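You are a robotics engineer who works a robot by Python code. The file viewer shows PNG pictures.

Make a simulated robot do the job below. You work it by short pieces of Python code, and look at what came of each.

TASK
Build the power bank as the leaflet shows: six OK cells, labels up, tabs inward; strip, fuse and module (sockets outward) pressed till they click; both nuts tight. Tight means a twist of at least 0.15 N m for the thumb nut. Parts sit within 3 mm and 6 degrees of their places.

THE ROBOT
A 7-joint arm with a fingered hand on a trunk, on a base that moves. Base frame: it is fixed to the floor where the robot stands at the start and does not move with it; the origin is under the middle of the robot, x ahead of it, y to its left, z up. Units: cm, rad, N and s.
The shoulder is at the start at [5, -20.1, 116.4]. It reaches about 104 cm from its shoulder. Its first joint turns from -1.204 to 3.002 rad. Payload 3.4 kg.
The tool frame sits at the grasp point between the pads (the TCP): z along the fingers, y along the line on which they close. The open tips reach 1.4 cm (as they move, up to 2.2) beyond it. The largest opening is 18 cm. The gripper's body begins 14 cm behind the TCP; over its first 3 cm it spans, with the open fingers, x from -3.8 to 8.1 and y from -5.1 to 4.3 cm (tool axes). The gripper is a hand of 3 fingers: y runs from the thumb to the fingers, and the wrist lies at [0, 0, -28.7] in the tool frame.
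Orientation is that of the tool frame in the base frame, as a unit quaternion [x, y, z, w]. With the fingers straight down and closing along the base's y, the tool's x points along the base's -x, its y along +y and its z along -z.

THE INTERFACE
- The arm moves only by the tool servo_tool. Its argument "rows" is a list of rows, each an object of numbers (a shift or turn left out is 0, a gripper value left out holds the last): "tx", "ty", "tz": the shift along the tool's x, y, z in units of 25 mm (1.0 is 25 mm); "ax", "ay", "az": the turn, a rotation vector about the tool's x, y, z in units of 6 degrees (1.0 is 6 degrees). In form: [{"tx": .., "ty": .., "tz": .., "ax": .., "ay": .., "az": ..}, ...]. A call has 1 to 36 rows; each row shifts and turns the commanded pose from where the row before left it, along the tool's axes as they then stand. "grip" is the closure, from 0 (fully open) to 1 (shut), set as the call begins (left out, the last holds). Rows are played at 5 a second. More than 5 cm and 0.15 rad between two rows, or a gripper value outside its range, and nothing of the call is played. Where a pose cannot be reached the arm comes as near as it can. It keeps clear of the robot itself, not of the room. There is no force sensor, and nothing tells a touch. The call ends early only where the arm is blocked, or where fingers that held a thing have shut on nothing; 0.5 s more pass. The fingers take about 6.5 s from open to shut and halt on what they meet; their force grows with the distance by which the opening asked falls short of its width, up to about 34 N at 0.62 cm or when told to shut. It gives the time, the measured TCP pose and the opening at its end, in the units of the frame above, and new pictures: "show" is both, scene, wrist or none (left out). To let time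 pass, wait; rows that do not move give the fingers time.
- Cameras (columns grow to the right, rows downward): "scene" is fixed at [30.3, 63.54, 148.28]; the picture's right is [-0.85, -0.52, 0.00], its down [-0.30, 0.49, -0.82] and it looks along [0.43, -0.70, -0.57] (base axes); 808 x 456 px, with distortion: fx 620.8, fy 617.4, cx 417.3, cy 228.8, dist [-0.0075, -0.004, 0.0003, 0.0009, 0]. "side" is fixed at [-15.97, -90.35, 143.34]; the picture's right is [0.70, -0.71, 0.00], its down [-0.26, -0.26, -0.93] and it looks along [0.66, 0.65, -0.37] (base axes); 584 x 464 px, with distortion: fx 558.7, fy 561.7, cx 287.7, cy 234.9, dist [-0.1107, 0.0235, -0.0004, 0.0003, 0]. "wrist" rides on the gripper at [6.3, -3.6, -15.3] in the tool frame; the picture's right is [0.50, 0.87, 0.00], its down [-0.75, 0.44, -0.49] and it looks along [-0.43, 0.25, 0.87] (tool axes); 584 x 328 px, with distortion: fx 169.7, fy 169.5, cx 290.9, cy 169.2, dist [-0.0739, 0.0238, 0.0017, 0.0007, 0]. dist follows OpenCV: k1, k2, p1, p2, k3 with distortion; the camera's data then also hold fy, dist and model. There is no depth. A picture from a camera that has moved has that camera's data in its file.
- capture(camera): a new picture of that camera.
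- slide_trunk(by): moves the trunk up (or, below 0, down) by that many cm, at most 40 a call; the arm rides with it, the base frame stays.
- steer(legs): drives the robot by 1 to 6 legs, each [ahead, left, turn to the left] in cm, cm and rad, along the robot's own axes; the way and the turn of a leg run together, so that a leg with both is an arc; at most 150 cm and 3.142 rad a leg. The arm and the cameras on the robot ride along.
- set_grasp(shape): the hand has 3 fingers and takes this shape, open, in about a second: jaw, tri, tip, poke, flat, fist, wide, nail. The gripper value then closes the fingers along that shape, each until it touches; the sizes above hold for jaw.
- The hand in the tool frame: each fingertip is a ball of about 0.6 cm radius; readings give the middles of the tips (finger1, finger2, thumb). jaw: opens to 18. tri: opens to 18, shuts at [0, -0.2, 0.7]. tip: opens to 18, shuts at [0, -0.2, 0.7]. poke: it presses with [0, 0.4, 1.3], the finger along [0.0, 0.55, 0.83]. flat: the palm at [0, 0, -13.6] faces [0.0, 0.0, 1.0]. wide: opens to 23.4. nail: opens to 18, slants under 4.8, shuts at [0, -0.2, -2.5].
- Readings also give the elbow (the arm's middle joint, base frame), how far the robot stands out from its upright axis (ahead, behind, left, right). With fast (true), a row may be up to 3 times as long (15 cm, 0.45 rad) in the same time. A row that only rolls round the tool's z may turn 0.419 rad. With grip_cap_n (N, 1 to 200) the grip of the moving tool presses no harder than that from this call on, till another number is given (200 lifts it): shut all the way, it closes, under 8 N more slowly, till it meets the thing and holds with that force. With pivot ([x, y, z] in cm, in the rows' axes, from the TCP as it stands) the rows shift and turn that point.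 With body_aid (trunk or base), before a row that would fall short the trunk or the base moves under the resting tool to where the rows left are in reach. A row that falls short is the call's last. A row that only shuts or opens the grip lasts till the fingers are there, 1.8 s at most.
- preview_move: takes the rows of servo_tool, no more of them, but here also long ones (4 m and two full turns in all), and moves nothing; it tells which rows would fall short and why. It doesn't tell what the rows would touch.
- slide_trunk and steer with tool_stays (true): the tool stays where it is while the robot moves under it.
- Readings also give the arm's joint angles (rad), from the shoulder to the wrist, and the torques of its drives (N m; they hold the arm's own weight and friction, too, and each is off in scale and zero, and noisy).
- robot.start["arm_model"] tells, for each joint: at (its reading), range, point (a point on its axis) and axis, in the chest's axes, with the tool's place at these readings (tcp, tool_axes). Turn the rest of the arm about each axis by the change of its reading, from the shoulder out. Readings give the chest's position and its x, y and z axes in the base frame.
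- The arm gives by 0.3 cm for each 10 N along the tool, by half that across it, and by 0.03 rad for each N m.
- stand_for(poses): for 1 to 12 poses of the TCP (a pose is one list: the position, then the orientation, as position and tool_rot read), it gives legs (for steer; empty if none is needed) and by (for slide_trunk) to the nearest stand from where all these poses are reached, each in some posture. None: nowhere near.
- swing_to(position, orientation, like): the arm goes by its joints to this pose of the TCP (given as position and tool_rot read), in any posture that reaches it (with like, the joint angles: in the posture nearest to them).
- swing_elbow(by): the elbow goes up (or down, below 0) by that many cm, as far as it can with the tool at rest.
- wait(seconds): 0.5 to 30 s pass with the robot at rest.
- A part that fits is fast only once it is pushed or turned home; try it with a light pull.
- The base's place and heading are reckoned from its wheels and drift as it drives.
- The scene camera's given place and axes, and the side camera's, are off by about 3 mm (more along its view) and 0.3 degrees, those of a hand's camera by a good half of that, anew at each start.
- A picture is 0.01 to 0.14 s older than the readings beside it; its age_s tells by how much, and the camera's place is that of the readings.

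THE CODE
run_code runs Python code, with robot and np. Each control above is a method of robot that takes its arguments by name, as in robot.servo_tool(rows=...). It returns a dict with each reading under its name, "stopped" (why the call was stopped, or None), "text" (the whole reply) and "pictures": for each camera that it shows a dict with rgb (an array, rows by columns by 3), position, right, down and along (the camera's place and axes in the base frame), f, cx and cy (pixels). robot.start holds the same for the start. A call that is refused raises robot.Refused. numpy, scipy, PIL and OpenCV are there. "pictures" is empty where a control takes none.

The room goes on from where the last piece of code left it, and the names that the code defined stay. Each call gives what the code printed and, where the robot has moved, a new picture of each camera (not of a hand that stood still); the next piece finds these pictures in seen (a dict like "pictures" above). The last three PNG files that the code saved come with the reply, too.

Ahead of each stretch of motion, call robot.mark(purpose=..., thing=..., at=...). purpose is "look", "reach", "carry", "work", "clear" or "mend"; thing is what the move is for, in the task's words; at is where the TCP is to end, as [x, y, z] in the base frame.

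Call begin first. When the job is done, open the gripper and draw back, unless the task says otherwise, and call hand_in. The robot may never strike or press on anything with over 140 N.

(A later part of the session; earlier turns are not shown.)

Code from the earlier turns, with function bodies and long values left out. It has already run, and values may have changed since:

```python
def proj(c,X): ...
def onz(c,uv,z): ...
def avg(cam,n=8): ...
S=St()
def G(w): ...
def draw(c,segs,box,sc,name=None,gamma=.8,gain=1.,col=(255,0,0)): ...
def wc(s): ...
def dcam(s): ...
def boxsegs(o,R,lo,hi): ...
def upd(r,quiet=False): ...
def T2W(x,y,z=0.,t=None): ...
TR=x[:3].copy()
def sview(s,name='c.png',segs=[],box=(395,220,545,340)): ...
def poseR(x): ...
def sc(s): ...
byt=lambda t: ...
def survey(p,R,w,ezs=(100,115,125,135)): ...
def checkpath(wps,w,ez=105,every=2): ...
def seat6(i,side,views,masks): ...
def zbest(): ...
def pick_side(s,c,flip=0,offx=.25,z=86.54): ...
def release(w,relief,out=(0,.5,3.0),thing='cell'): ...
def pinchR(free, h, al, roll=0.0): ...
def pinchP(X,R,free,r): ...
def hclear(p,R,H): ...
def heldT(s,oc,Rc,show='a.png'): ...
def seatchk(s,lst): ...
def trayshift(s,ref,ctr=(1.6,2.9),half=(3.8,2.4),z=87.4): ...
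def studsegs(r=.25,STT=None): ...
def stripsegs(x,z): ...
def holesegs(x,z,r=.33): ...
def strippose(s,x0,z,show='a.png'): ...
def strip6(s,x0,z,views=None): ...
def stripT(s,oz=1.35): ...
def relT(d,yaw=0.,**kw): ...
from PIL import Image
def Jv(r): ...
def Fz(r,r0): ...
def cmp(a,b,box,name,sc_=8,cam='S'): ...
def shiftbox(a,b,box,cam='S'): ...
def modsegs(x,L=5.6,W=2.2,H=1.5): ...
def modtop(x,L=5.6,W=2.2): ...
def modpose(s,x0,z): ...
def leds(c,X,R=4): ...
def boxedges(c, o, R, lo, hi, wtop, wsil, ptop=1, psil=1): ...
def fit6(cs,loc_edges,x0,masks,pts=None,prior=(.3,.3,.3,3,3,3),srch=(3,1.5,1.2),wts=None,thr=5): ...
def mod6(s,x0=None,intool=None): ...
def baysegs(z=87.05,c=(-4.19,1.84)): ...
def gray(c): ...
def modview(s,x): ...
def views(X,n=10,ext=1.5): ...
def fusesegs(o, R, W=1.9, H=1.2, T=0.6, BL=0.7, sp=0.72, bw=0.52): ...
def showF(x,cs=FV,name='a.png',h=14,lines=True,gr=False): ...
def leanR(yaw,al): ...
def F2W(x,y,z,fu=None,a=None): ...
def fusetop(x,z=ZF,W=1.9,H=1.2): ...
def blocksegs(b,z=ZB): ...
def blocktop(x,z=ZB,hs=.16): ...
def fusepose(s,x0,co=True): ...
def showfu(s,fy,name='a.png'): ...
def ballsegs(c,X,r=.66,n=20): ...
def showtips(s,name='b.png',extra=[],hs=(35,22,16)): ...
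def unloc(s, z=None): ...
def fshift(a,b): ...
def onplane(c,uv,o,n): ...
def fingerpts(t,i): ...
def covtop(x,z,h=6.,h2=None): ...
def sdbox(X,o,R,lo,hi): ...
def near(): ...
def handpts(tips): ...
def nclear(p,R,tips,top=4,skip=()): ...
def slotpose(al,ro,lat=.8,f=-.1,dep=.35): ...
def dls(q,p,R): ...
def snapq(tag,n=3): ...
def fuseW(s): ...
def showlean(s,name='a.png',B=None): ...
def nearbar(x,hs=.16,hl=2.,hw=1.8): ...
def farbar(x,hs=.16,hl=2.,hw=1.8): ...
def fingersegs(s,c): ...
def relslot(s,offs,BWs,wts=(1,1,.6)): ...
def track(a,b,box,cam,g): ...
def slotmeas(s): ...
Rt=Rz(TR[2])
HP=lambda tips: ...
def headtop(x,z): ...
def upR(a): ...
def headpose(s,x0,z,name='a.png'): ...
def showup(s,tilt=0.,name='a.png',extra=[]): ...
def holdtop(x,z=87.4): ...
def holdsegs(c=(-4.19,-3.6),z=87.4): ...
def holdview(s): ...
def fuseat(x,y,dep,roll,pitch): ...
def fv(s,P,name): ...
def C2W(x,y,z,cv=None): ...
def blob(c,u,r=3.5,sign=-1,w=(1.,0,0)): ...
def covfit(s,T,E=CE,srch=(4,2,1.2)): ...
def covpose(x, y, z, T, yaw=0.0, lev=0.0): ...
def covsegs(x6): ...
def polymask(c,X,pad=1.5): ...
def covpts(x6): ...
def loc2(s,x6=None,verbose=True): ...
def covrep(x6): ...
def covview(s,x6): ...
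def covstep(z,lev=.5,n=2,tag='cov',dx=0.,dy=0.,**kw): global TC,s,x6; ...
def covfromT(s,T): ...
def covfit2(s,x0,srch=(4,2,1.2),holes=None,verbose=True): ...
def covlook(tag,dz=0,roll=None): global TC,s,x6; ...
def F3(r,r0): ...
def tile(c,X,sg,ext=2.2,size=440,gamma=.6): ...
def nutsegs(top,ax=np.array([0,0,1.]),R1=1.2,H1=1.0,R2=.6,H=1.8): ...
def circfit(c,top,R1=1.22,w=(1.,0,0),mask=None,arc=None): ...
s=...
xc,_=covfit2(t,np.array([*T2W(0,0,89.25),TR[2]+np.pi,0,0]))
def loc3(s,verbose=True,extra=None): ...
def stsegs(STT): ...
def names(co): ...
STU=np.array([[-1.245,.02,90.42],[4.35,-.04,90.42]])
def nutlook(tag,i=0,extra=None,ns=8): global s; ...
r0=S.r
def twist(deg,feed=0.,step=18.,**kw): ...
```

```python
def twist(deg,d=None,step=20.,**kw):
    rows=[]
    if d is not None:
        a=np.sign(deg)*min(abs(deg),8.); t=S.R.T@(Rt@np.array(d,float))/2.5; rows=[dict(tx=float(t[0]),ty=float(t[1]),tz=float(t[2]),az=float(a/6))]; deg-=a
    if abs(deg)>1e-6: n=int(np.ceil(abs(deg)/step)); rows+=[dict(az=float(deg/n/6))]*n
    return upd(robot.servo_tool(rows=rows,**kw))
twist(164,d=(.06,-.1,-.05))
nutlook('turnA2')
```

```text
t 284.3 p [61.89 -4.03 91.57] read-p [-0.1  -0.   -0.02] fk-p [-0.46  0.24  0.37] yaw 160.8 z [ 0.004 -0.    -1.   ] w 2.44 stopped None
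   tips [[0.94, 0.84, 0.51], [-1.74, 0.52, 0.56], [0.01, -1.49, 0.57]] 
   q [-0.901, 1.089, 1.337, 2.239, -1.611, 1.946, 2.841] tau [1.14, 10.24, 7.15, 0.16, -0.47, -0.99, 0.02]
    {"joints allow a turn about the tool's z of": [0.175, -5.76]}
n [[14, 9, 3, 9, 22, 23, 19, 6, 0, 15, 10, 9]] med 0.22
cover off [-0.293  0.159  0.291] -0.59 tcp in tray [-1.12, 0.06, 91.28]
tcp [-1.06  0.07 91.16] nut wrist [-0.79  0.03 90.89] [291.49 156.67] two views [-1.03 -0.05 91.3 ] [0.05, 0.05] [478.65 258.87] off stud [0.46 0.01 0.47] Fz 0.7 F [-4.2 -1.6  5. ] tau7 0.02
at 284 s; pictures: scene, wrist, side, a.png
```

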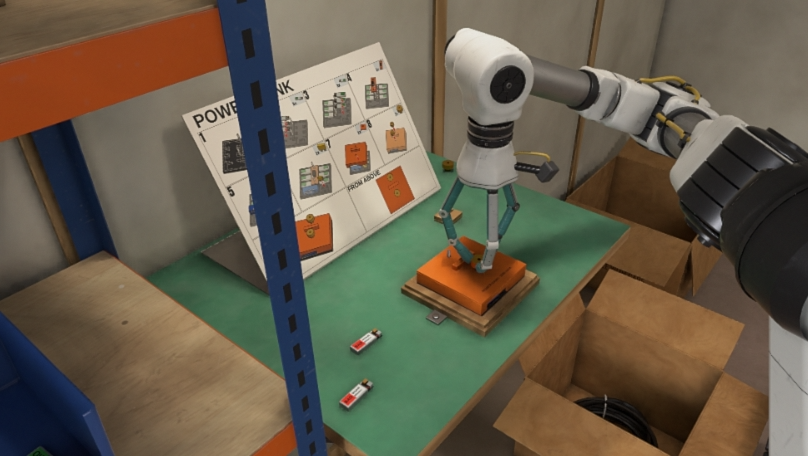

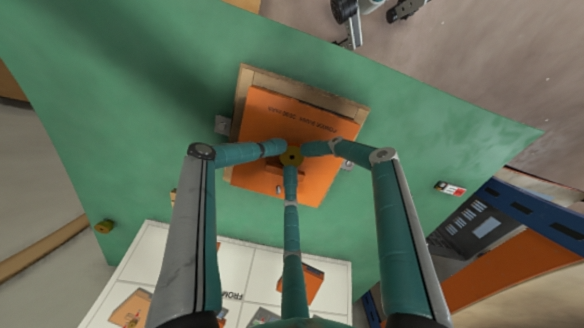

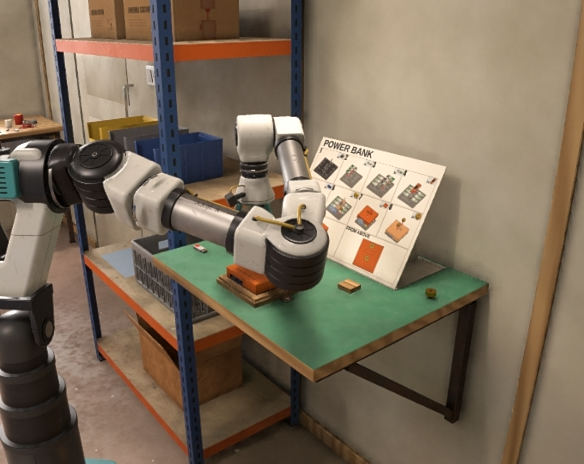

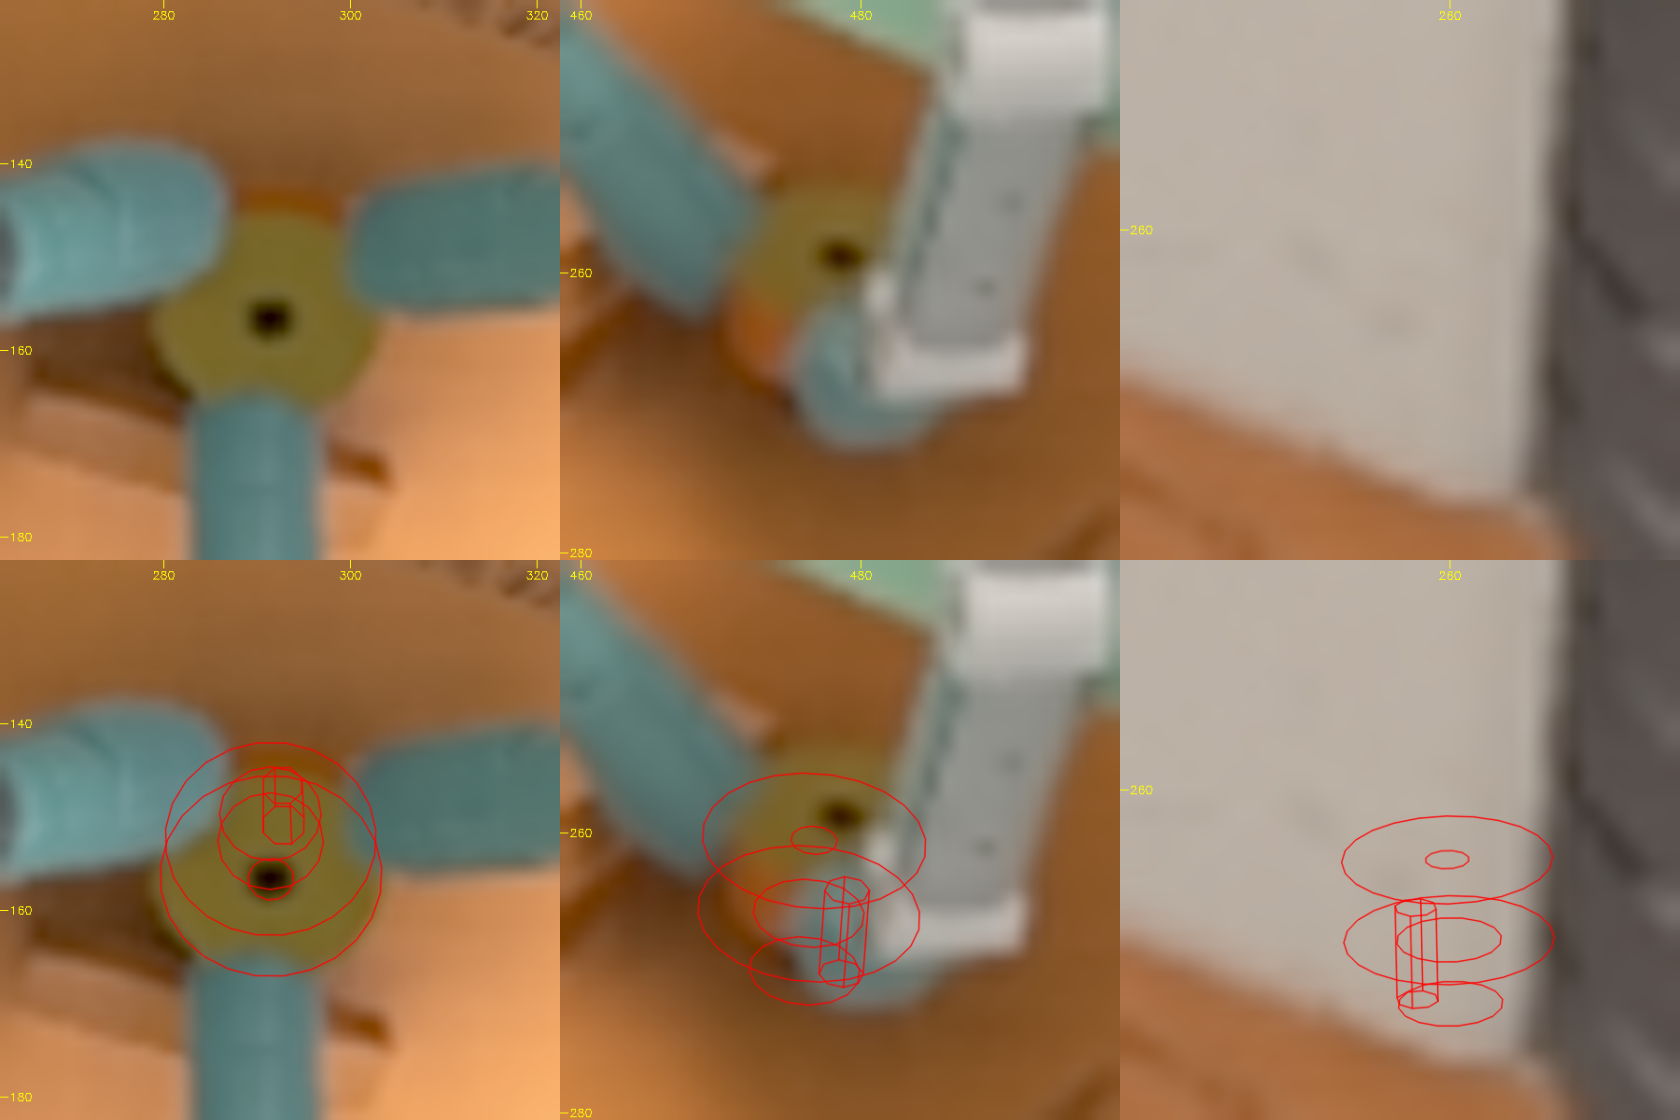

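```python
ZT=[91.38]
def look(tag,i=0,pic=True,zt=None):
    global s
    s=snapq(tag,4); s['S']=avg('scene',8); c=wc(s); c2=sc(s); zt=ZT[-1] if zt is None else zt
    X0=T2W(STU[i][0],STU[i][1],zt); u2=blob(c2,proj(c2,X0),2.2); s['u2']=u2
    h=zbest()-zt; X=S.p+S.R@np.array([0,0,h]); u=blob(c,proj(c,X),3.5); Xw=onz(c,u,X[2]); s['off']=Rt.T@(Xw-X)
    print(tag,'bore scene',u2.round(2),'pred',proj(c2,X0).round(2),'wrist',u.round(2),'nut-tcp (tray)',s['off'].round(2),'h',round(h,2),'F',(Rt.T@F3(S.r,r0)).round(1),'tau7',S.r['joint torques'][6],'elbow',S.r['elbow'])
    if pic: Image.fromarray(np.hstack([tile(k,X0-[0,0,.7],[],ext=3.,size=500) for k in (c,c2,dcam(s))])).save('a.png')
def rollrows(deg,step=23.9): n=int(np.ceil(abs(deg)/step)); return [dict(az=float(deg/n/6))]*n
def shiftrow(d,R=None,az=0.):
    t=(S.R if R is None else R).T@(Rt@np.array(d,float))/2.5; return dict(tx=float(t[0]),ty=float(t[1]),tz=float(t[2]),az=float(az/6))
def back(d=(0,0,0),w=3.15,q7=-2.85):
    deg=np.degrees(q7-S.r['joint angles'][6])
    return upd(robot.servo_tool(rows=[{},shiftrow(d,az=-6)]+rollrows(deg+6),grip=G(w)))
back((0.05,-.03,.35))
look('backA1')
```

```text
t 288.5 p [62.03 -4.18 91.89] read-p [ 0.04  0.15 -0.05] fk-p [-0.42  0.24  0.21] yaw 127.0 z [-0.001  0.004 -1.   ] w 3.09 stopped None
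   tips [[1.06, 1.0, 0.53], [-1.86, 0.6, 0.67], [-0.05, -1.91, 0.62]] 
   q [-0.967, 1.096, 1.384, 2.234, -1.59, 1.916, -2.857] tau [1.2, 7.86, 8.15, 0.94, 0.72, 0.62, -0.04]
    {"joints allow a turn about the tool's z of": [5.76, 0.0]}
backA1 bore scene [479.31 258.51] pred [479.34 259.02] wrist [291.72 153.9 ] nut-tcp (tray) [ 0.   -0.11  0.  ] h 0.48 F [ 0.9  2.8 -1.1] tau7 -0.04 elbow [44.48, -32.64, 108.75]
at 289 s; pictures: scene, wrist, side, a.png
```

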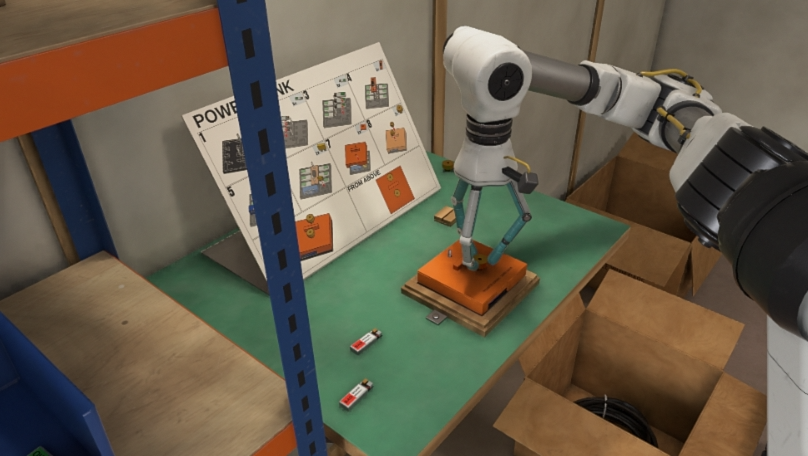

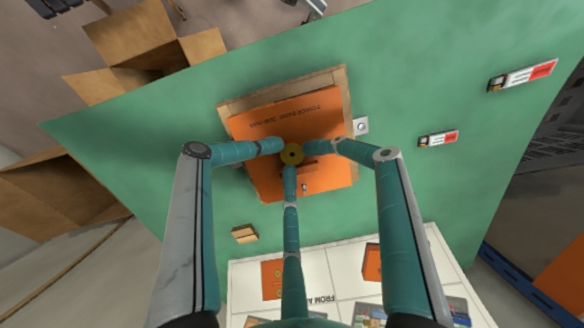

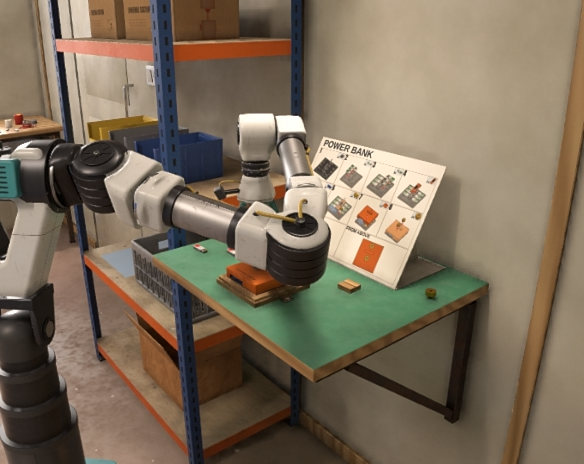

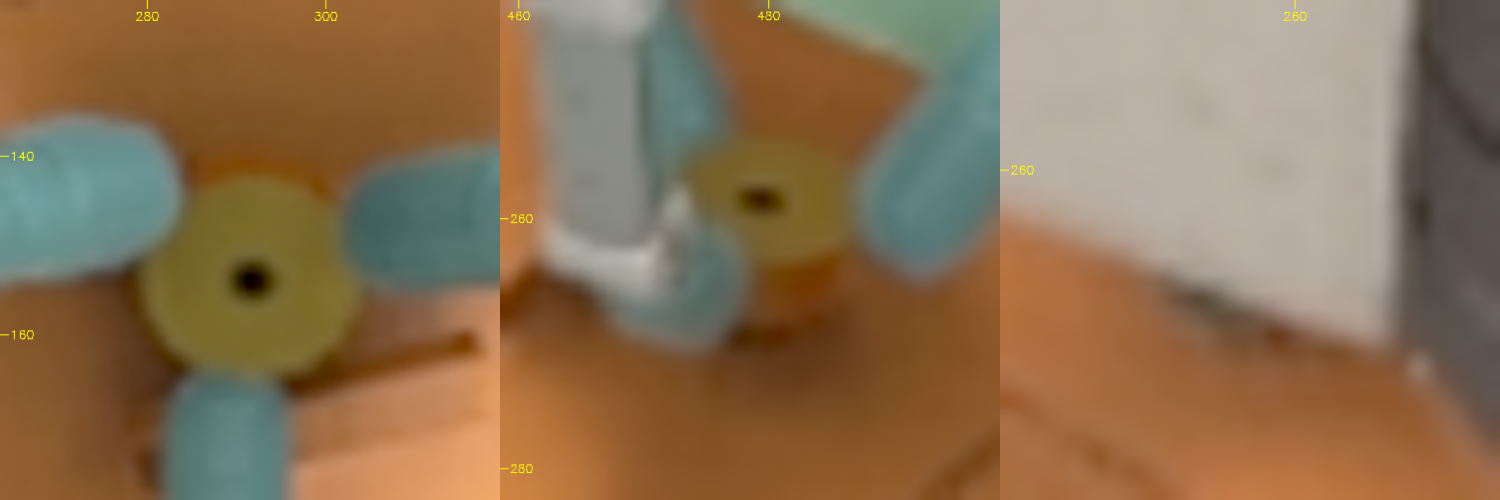

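```python
robot.mark(purpose='mend',thing='thumb nut',at=[float(v) for v in S.p])
ZT.append(91.45)
upd(robot.servo_tool(rows=[shiftrow((0,-.1,0)),{}],grip=G(3.9)))
look('openA1')
```

```text
t 289.5 p [62.07 -4.16 91.72] read-p [0.01 0.12 0.08] fk-p [-0.42  0.21  0.36] yaw 126.9 z [-0.002  0.003 -1.   ] w 3.92 stopped None
   tips [[2.19, 1.3, 0.68], [-2.21, 1.31, 0.67], [0.04, -2.61, 0.67]] 
   q [-0.967, 1.098, 1.382, 2.232, -1.592, 1.915, -2.854] tau [1.62, 8.54, 8.24, 1.13, 0.68, -0.18, -0.03]
    {"joints allow a turn about the tool's z of": [5.76, 0.0]}
openA1 bore scene [479.38 258.51] pred [479.37 258.65] wrist [291.87 154.09] nut-tcp (tray) [-0.05 -0.08  0.  ] h 0.31 F [-0.2  0.1 -0.3] tau7 -0.03 elbow [44.49, -32.6, 109.13]
at 290 s; pictures: scene, wrist, side, a.png
```

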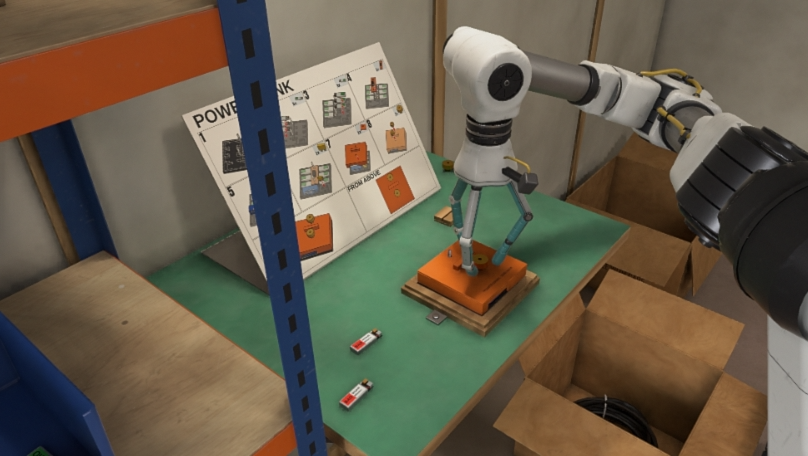

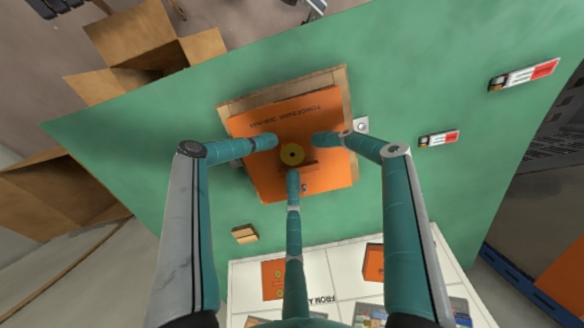

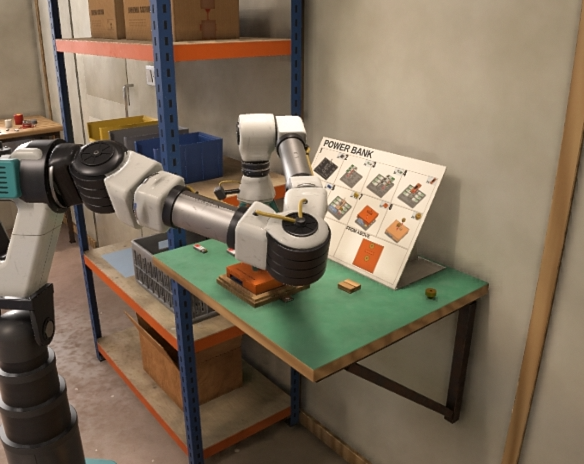

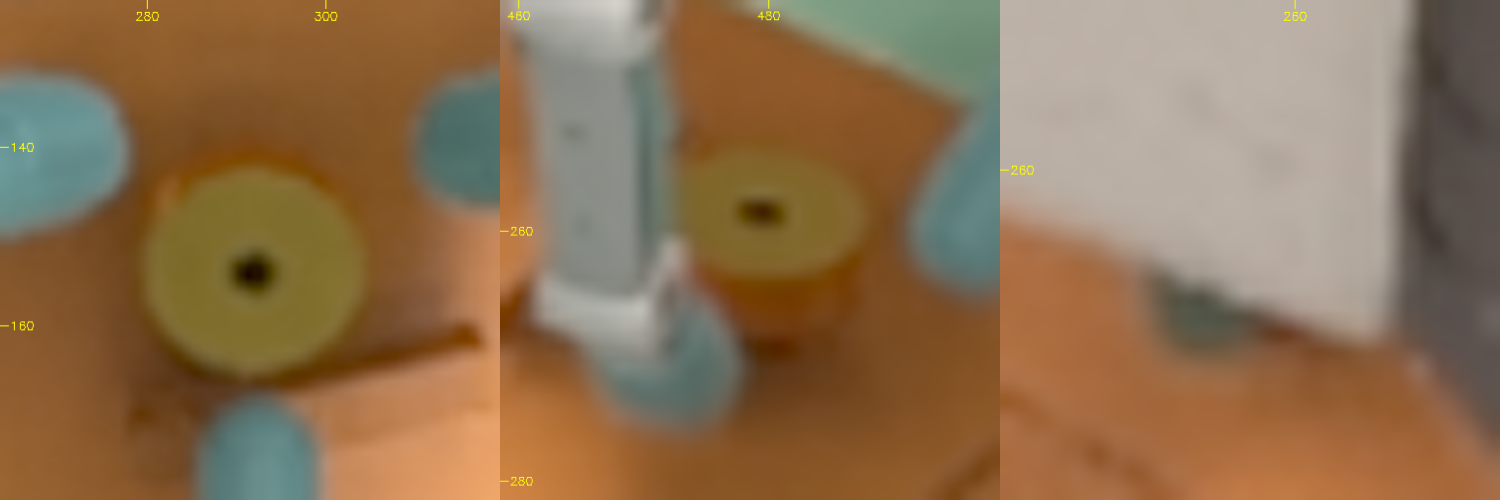

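```python
robot.mark(purpose='work',thing='thumb nut',at=[float(v) for v in S.p-[0,0,.35]])
def fwd(d=(0,0,0),feed=.15,w=2.1,cap=12,q7=2.85,deg=None,step=21.):
    deg=np.degrees(q7-S.r['joint angles'][6]) if deg is None else deg
    return upd(robot.servo_tool(rows=[shiftrow(d),{},{},{},shiftrow((0,0,-feed),az=7)]+rollrows(deg-7,step),grip=G(w),grip_cap_n=cap))
fwd((-.06,-.1,0),feed=.2)
look('fwdA2')
```

```text
t 294.3 p [61.96 -4.2  91.65] read-p [ 0.08 -0.   -0.11] fk-p [-0.51  0.22  0.22] yaw 160.1 z [ 0.003  0.001 -1.   ] w 2.33 stopped None
   tips [[1.25, 0.75, 0.61], [-1.49, 0.86, 0.65], [0.04, -1.39, 0.68]] 
   q [-0.864, 1.079, 1.314, 2.238, -1.621, 1.967, 2.847] tau [1.46, 9.02, 6.8, 0.71, 0.43, 0.04, 0.05]
    {"joints allow a turn about the tool's z of": [0.175, -5.76]}
fwdA2 bore scene [478.89 259.25] pred [479.37 258.65] wrist [293.89 155.67] nut-tcp (tray) [0.04 0.12 0.  ] h 0.15 F [-0.4  0.4  2.3] tau7 0.05 elbow [44.52, -32.29, 107.24]
at 294 s; pictures: scene, wrist, side, a.png
```

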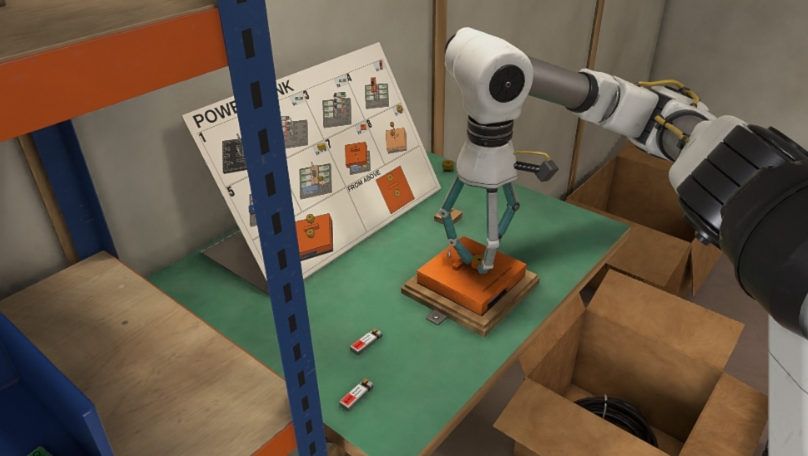

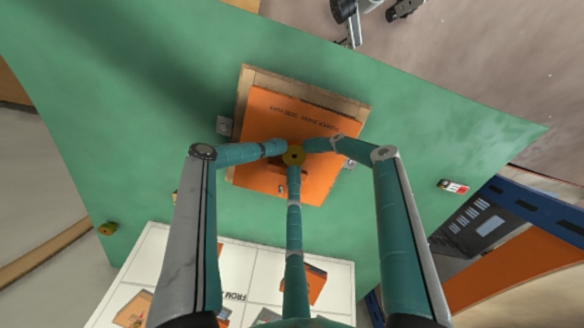

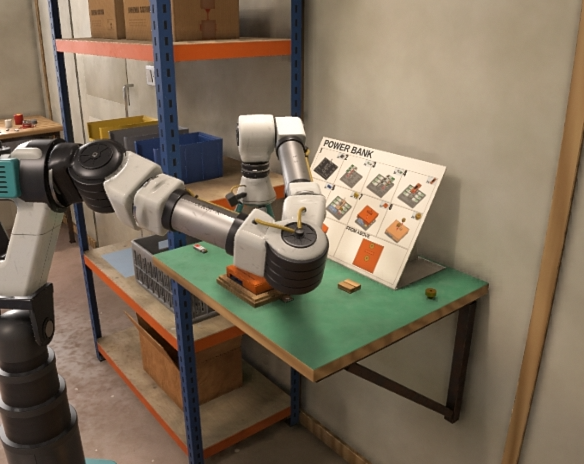

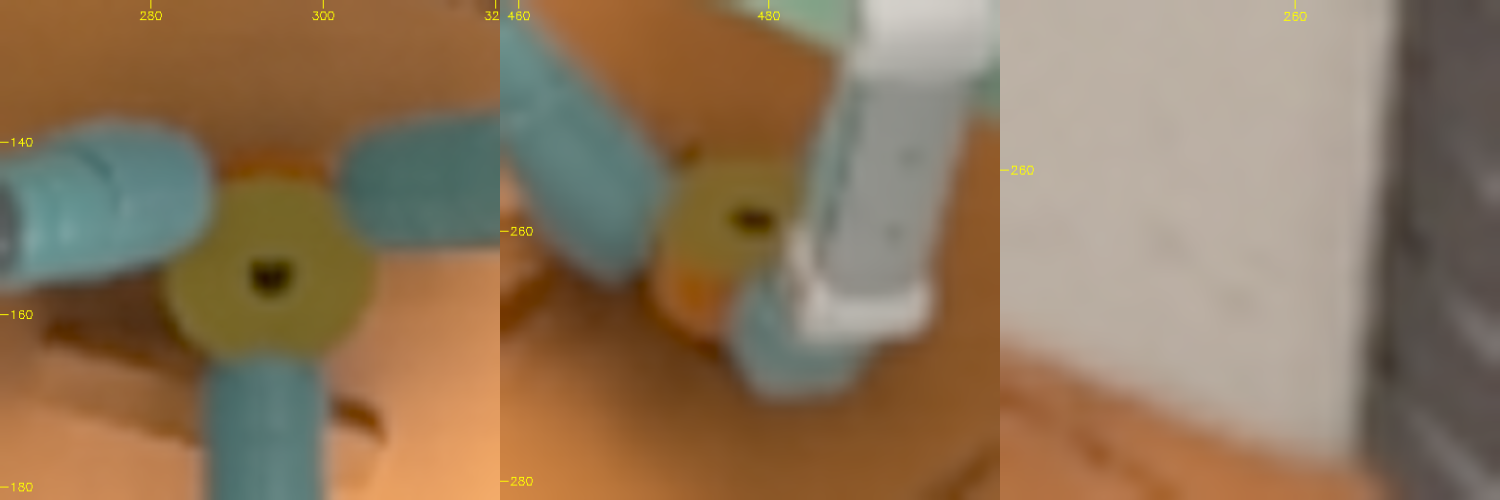

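```python
def back(d=(0,0,0),w=3.9,q7=-2.85):
    deg=np.degrees(q7-S.r['joint angles'][6])
    return upd(robot.servo_tool(rows=[{},{},shiftrow(d,az=-5)]+rollrows(deg+5),grip=G(w)))
ZT.append(91.36)
back((0.02,.03,.2))
look('backA2')
hs=byt('hoverNA')
for t in ['onSA3','turnA1','turnA2','backA1','openA1','fwdA2','backA2']:
    k=byt(t); print(t,blob(sc(k),(479,258.8),2.2).round(2),'far stud',shiftbox(hs,k,(446,250,452,258)).round(2),'cover',shiftbox(hs,k,(476,298,492,310)).round(2))
```

```text
t 299.1 p [61.96 -4.3  91.72] read-p [0.06 0.11 0.01] fk-p [-0.39  0.31  0.34] yaw 126.5 z [-0.     0.001 -1.   ] w 4.0 stopped None
   tips [[2.29, 1.38, 0.73], [-2.17, 1.27, 0.76], [0.06, -2.63, 0.73]] 
   q [-0.956, 1.094, 1.372, 2.232, -1.597, 1.922, -2.848] tau [1.23, 9.0, 7.92, 0.96, 0.63, -0.16, -0.08]
    {"joints allow a turn about the tool's z of": [5.76, 0.0]}
backA2 bore scene [478.43 259.1 ] pred [479.33 259.13] wrist [294.63 154.05] nut-tcp (tray) [0.05 0.18 0.  ] h 0.36 F [-0.3  0.   0.6] tau7 -0.08 elbow [44.37, -32.8, 108.79]
onSA3 [479.05 258.57] far stud [0.04 2.35] cover [-1.32  1.98]
turnA1 [479.02 258.79] far stud [-2.24 -0.43] cover [-1.04  1.26]
turnA2 [478.65 258.87] far stud [-1.35  1.18] cover [-1.48  0.97]
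backA1 [479.31 258.51] far stud [-0.54 -0.24] cover [-0.18  0.46]
openA1 [479.38 258.51] far stud [-0.51 -0.26] cover [-0.31  0.7 ]
fwdA2 [478.89 259.25] far stud [-1.61  1.25] cover [-1.16  0.9 ]
backA2 [478.43 259.1 ] far stud [-1.73  0.15] cover [-2.3   1.46]
at 299 s; pictures: scene, wrist, side, a.png
```

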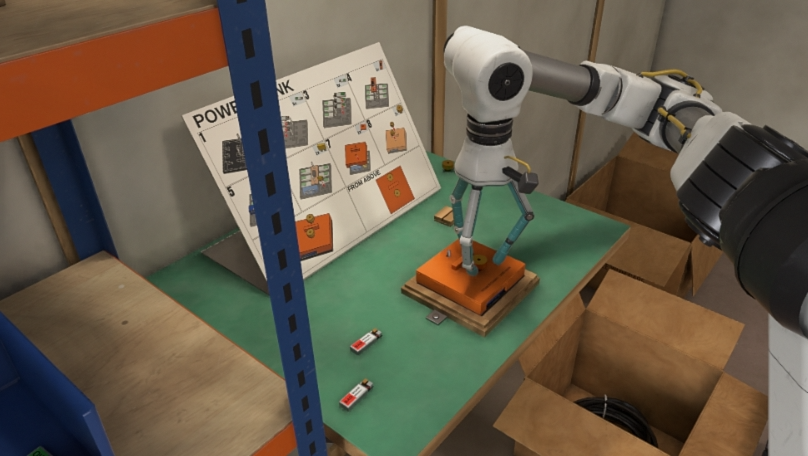

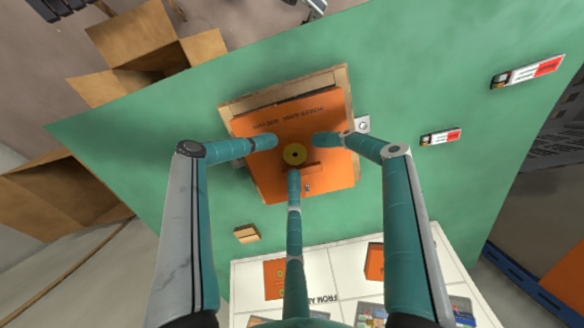

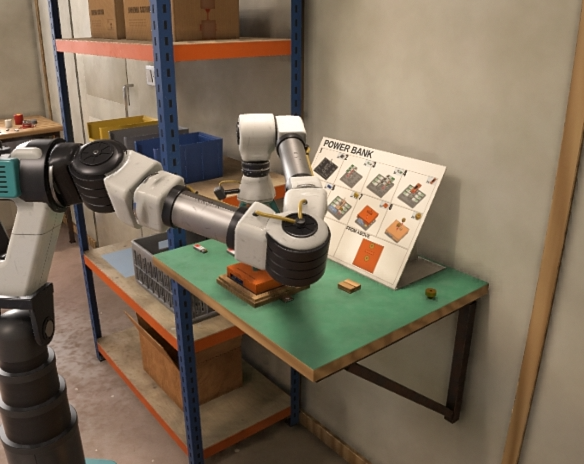

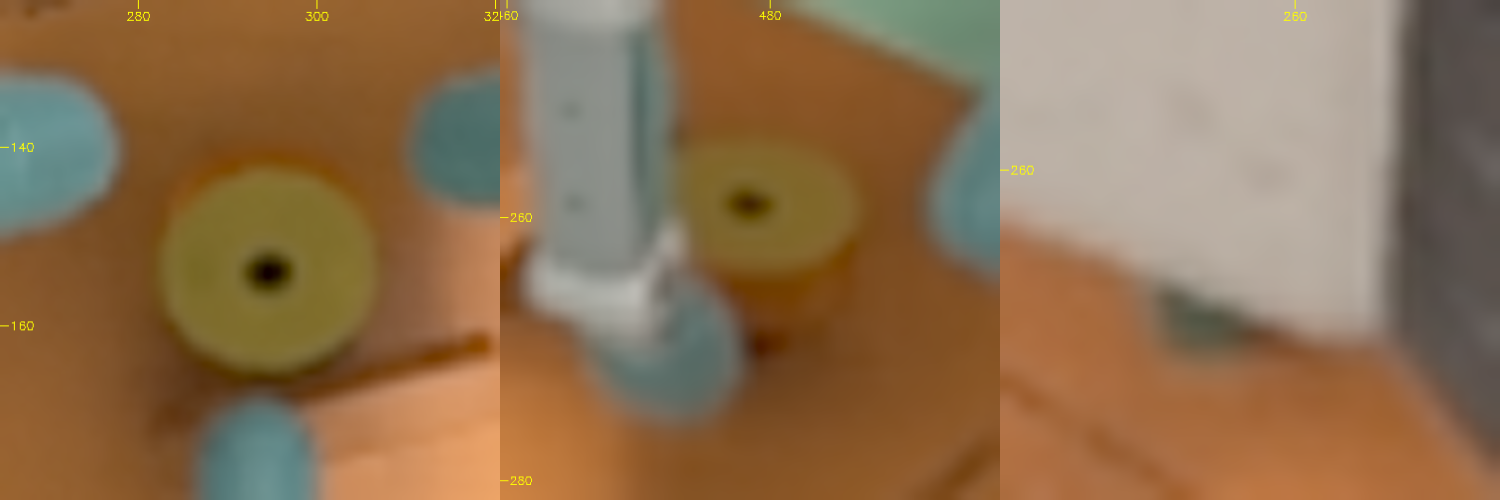

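```python
sview(s,'b.png',box=(395,225,545,340))
loc2(s); xc2,_=covfit2(s,np.array([*T2W(0.1,0.1,89.25),TR[2]+np.pi,0,0]))
k=byt('hoverNA'); ims=[]
for h in (.8,1.0):
    sg=boxsegs(xc[:3],poseR(xc),[-2.05,-2.3,0],[-1.15,2.3,h]); ims.append(draw(sc(k),sg,(445,245,485,275),22))
Image.fromarray(np.hstack(ims)).save('a.png')
cmp(byt('openA1'),s,(400,230,545,340),'c.png',4)
```

```text
n [[2, 7, 7, 3, 6, 4, 0, 17, 20]] med 0.11
nest off [-0.189  0.045  0.125] -0.14 tcp in tray [-1.12 -0.08 91.59]
   n [154, 105] med 0.19
cover [ 0.11  0.07 89.22] [173.    -0.36  -0.99] in tool [-0.74  1.    2.37]
  holes in tray [[-1.09, 0.08, 89.23], [4.51, 0.06, 89.2]] yaw err -0.22
at 299 s; pictures: b.png, a.png, c.png
```

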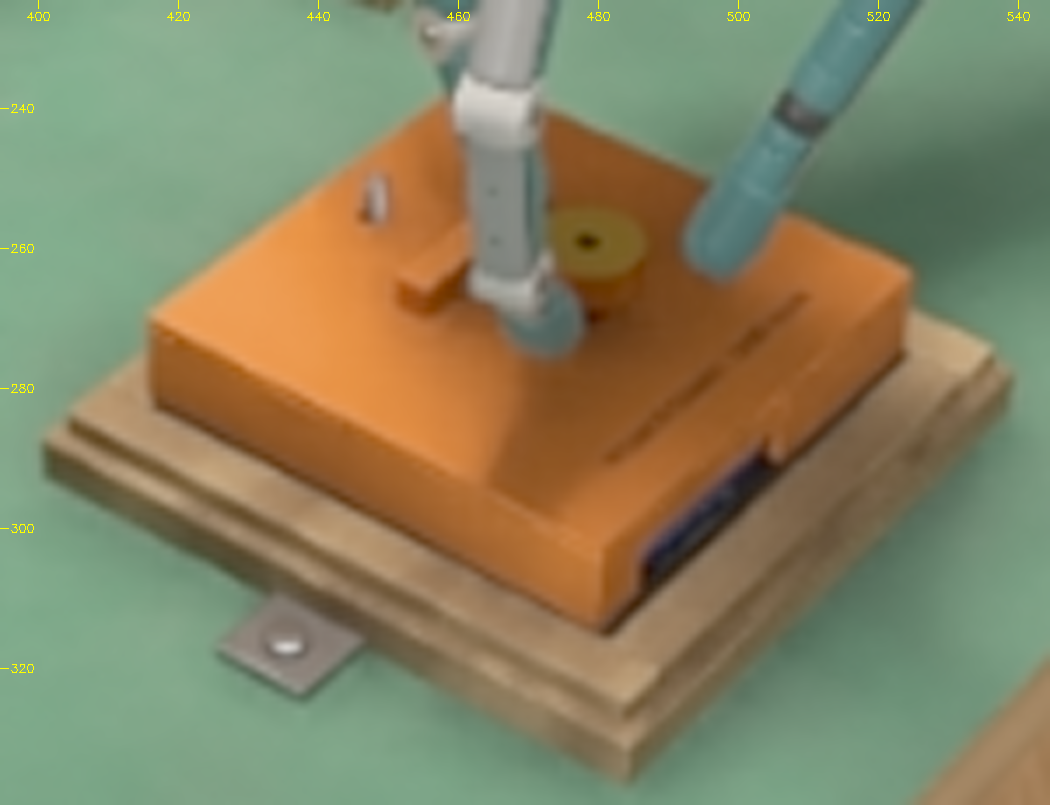

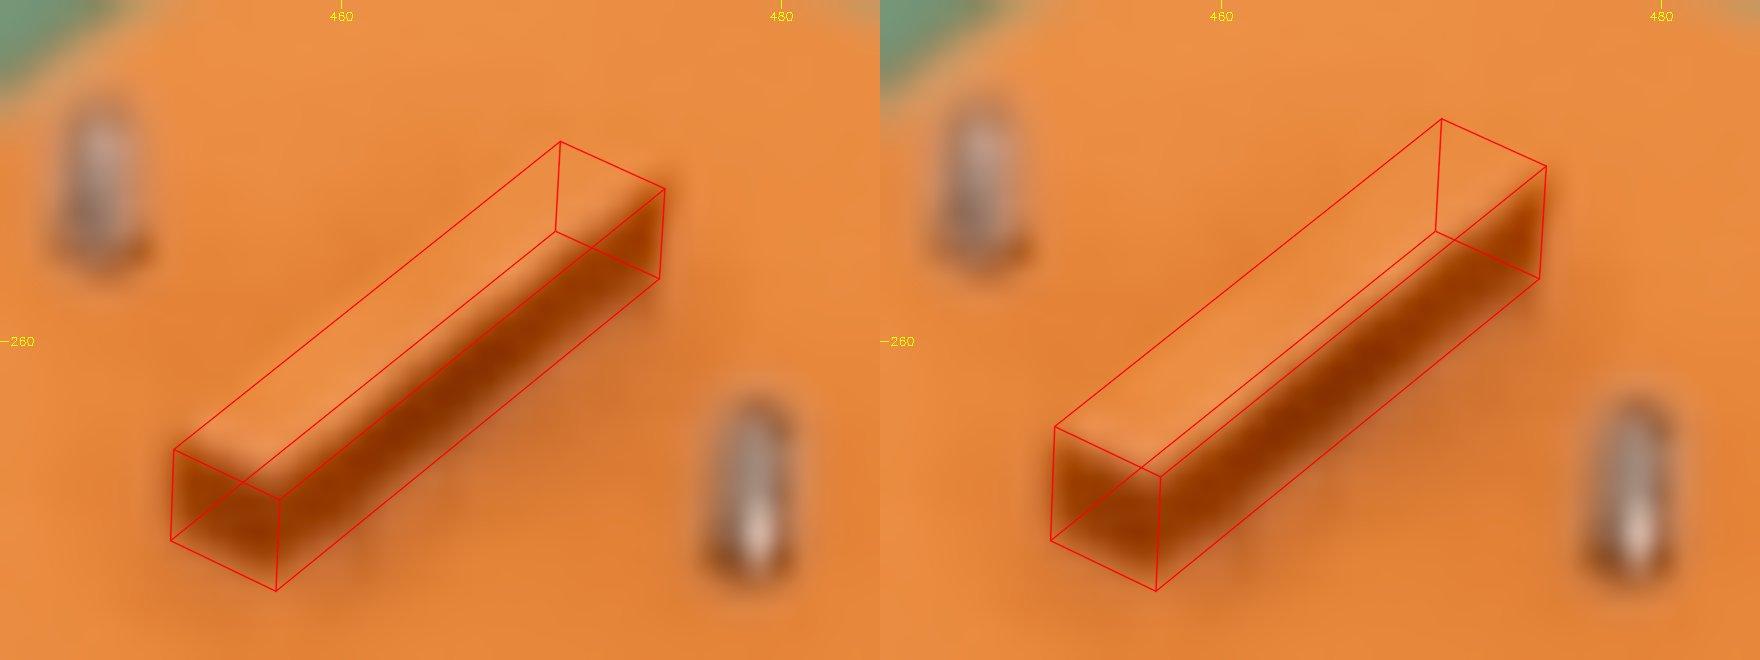

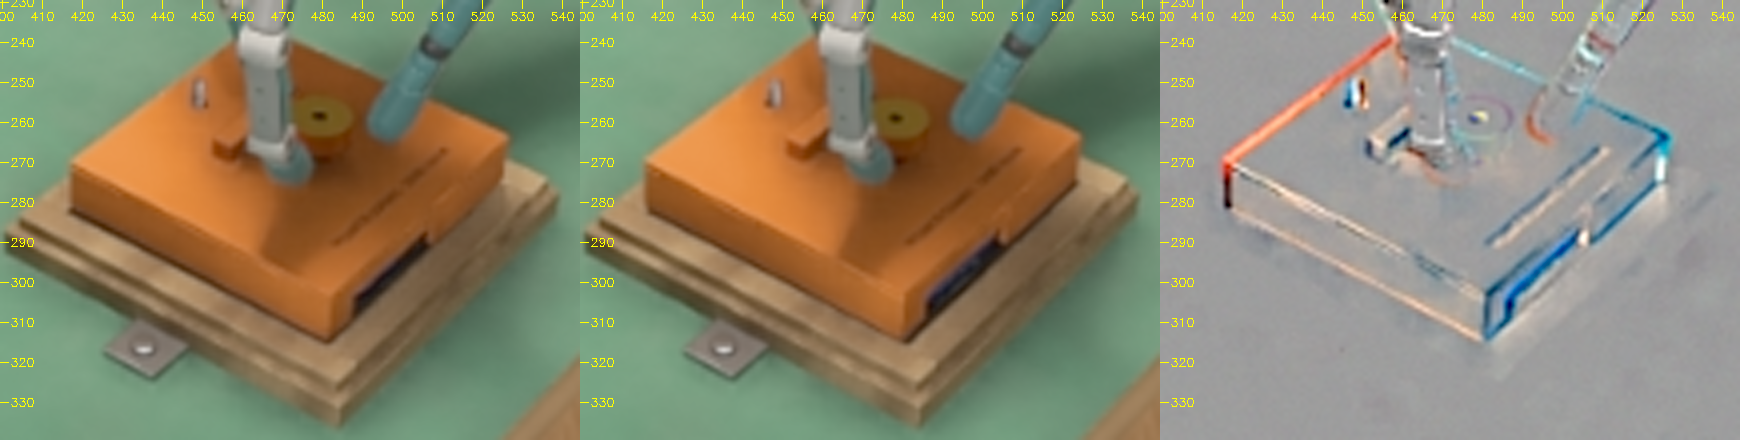

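```python
fwd((0.0,.1,-.05),feed=.18)
ZT.append(91.2); look('fwdA3')
```

```text
t 303.8 p [61.94 -4.14 91.56] read-p [-0.07  0.05 -0.05] fk-p [-0.35  0.13  0.26] yaw 159.7 z [ 0.001 -0.003 -1.   ] w 2.34 stopped None
   tips [[1.24, 0.71, 0.58], [-1.35, 0.83, 0.6], [0.04, -1.6, 0.6]] 
   q [-0.859, 1.086, 1.309, 2.238, -1.621, 1.97, 2.857] tau [1.84, 10.63, 7.62, 0.93, 0.33, -0.12, 0.02]
    {"joints allow a turn about the tool's z of": [0.175, -5.76]}
fwdA3 bore scene [478.88 259.49] pred [479.27 259.97] wrist [292.95 155.21] nut-tcp (tray) [0.1  0.05 0.  ] h 0.33 F [-1.3 -0.  -0.6] tau7 0.02 elbow [44.7, -32.24, 107.24]
at 304 s; pictures: scene, wrist, side, a.png
```

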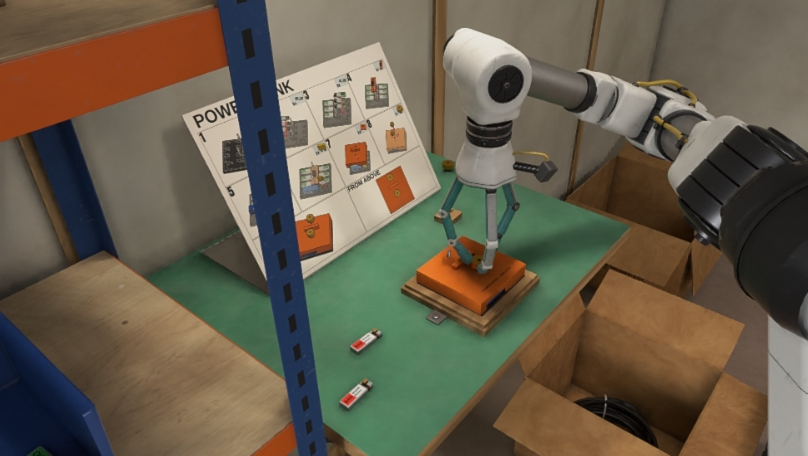

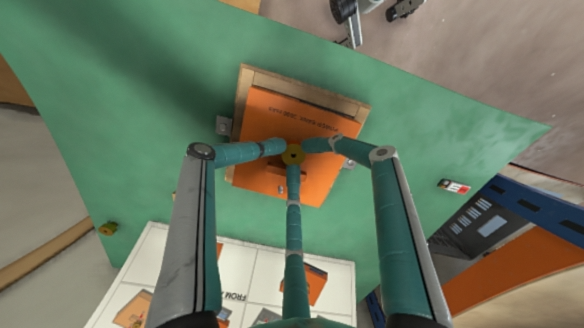

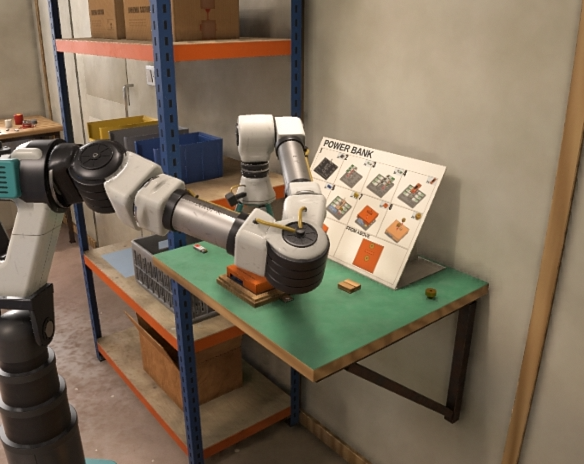

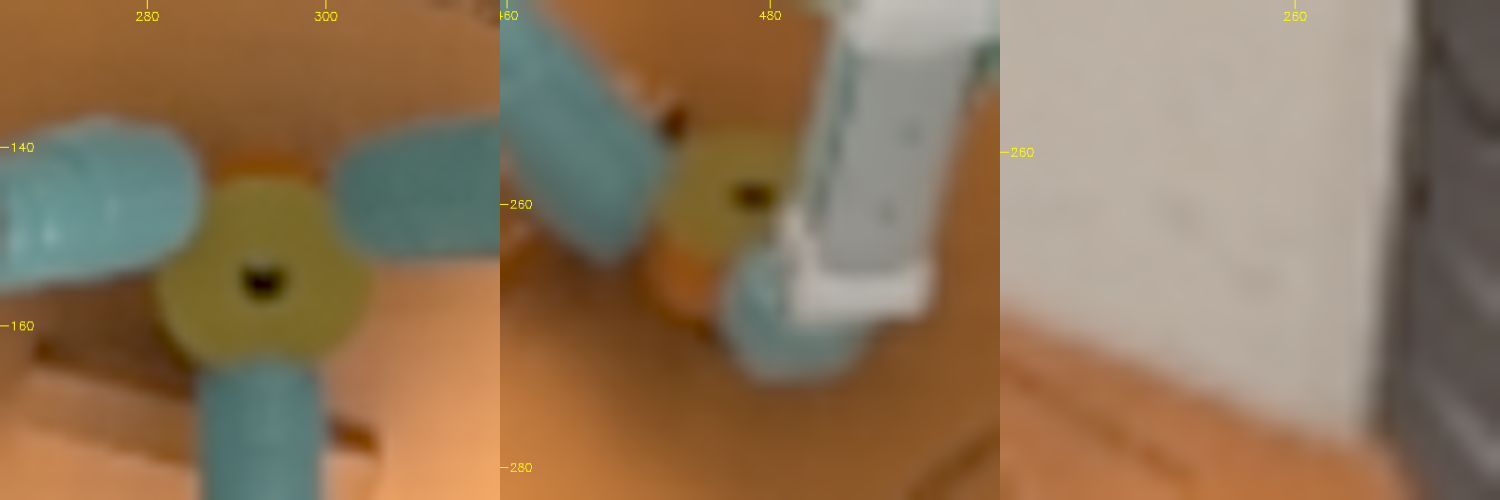

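```python
ZT.append(91.29)
def back(d=(0,0,0),w=3.9,q7=-2.85):
    deg=np.degrees(q7-S.r['joint angles'][6]); d=np.array(d,float)
    return upd(robot.servo_tool(rows=[{},shiftrow(d*.6),shiftrow(d*.4,az=-5)]+rollrows(deg+5),grip=G(w)))
back((0.03,.02,.36))
look('backA3',pic=False); o=s['off']; h=zbest()-ZT[-1]
fwd((.6*o[0],.6*o[1],float(np.clip(.33-h,-.4,0))),feed=.12)
ZT.append(91.22); look('fwdA4')
```

```text
t 308.6 p [62.1  -4.14 91.88] read-p [-0.09  0.03  0.01] fk-p [-0.29  0.32  0.28] yaw 127.2 z [-0.     0.001 -1.   ] w 3.94 stopped None
   tips [[2.16, 1.34, 0.75], [-2.38, 1.28, 0.87], [0.04, -2.55, 0.64]] 
   q [-0.951, 1.1, 1.379, 2.231, -1.592, 1.93, -2.857] tau [2.02, 9.16, 7.98, 1.24, 0.7, -0.05, -0.03]
    {"joints allow a turn about the tool's z of": [5.76, 0.0]}
backA3 bore scene [478.79 259.47] pred [479.31 259.5 ] wrist [293.21 152.48] nut-tcp (tray) [-0.06  0.06  0.  ] h 0.59 F [-0.   0.  -0.9] tau7 -0.03 elbow [44.26, -32.3, 108.6]
t 313.4 p [62.08 -4.17 91.46] read-p [ 0.14  0.16 -0.03] fk-p [-0.33  0.26  0.35] yaw 159.8 z [ 0.    -0.003 -1.   ] w 2.32 stopped None
   tips [[1.37, 0.82, 0.67], [-1.31, 0.7, 0.75], [0.01, -1.54, 0.56]] 
   q [-0.838, 1.084, 1.292, 2.232, -1.63, 1.977, 2.85] tau [2.03, 11.08, 7.4, 1.31, 0.82, -0.15, 0.03]
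    {"joints allow a turn about the tool's z of": [0.175, -5.76]}
fwdA4 bore scene [478.95 259.81] pred [479.28 259.87] wrist [293.52 152.96] nut-tcp (tray) [-0.2   0.01  0.  ] h 0.22 F [ 0.1 -1.  -1.6] tau7 0.03 elbow [44.93, -32.02, 107.02]
at 313 s; pictures: scene, wrist, side, a.png
```

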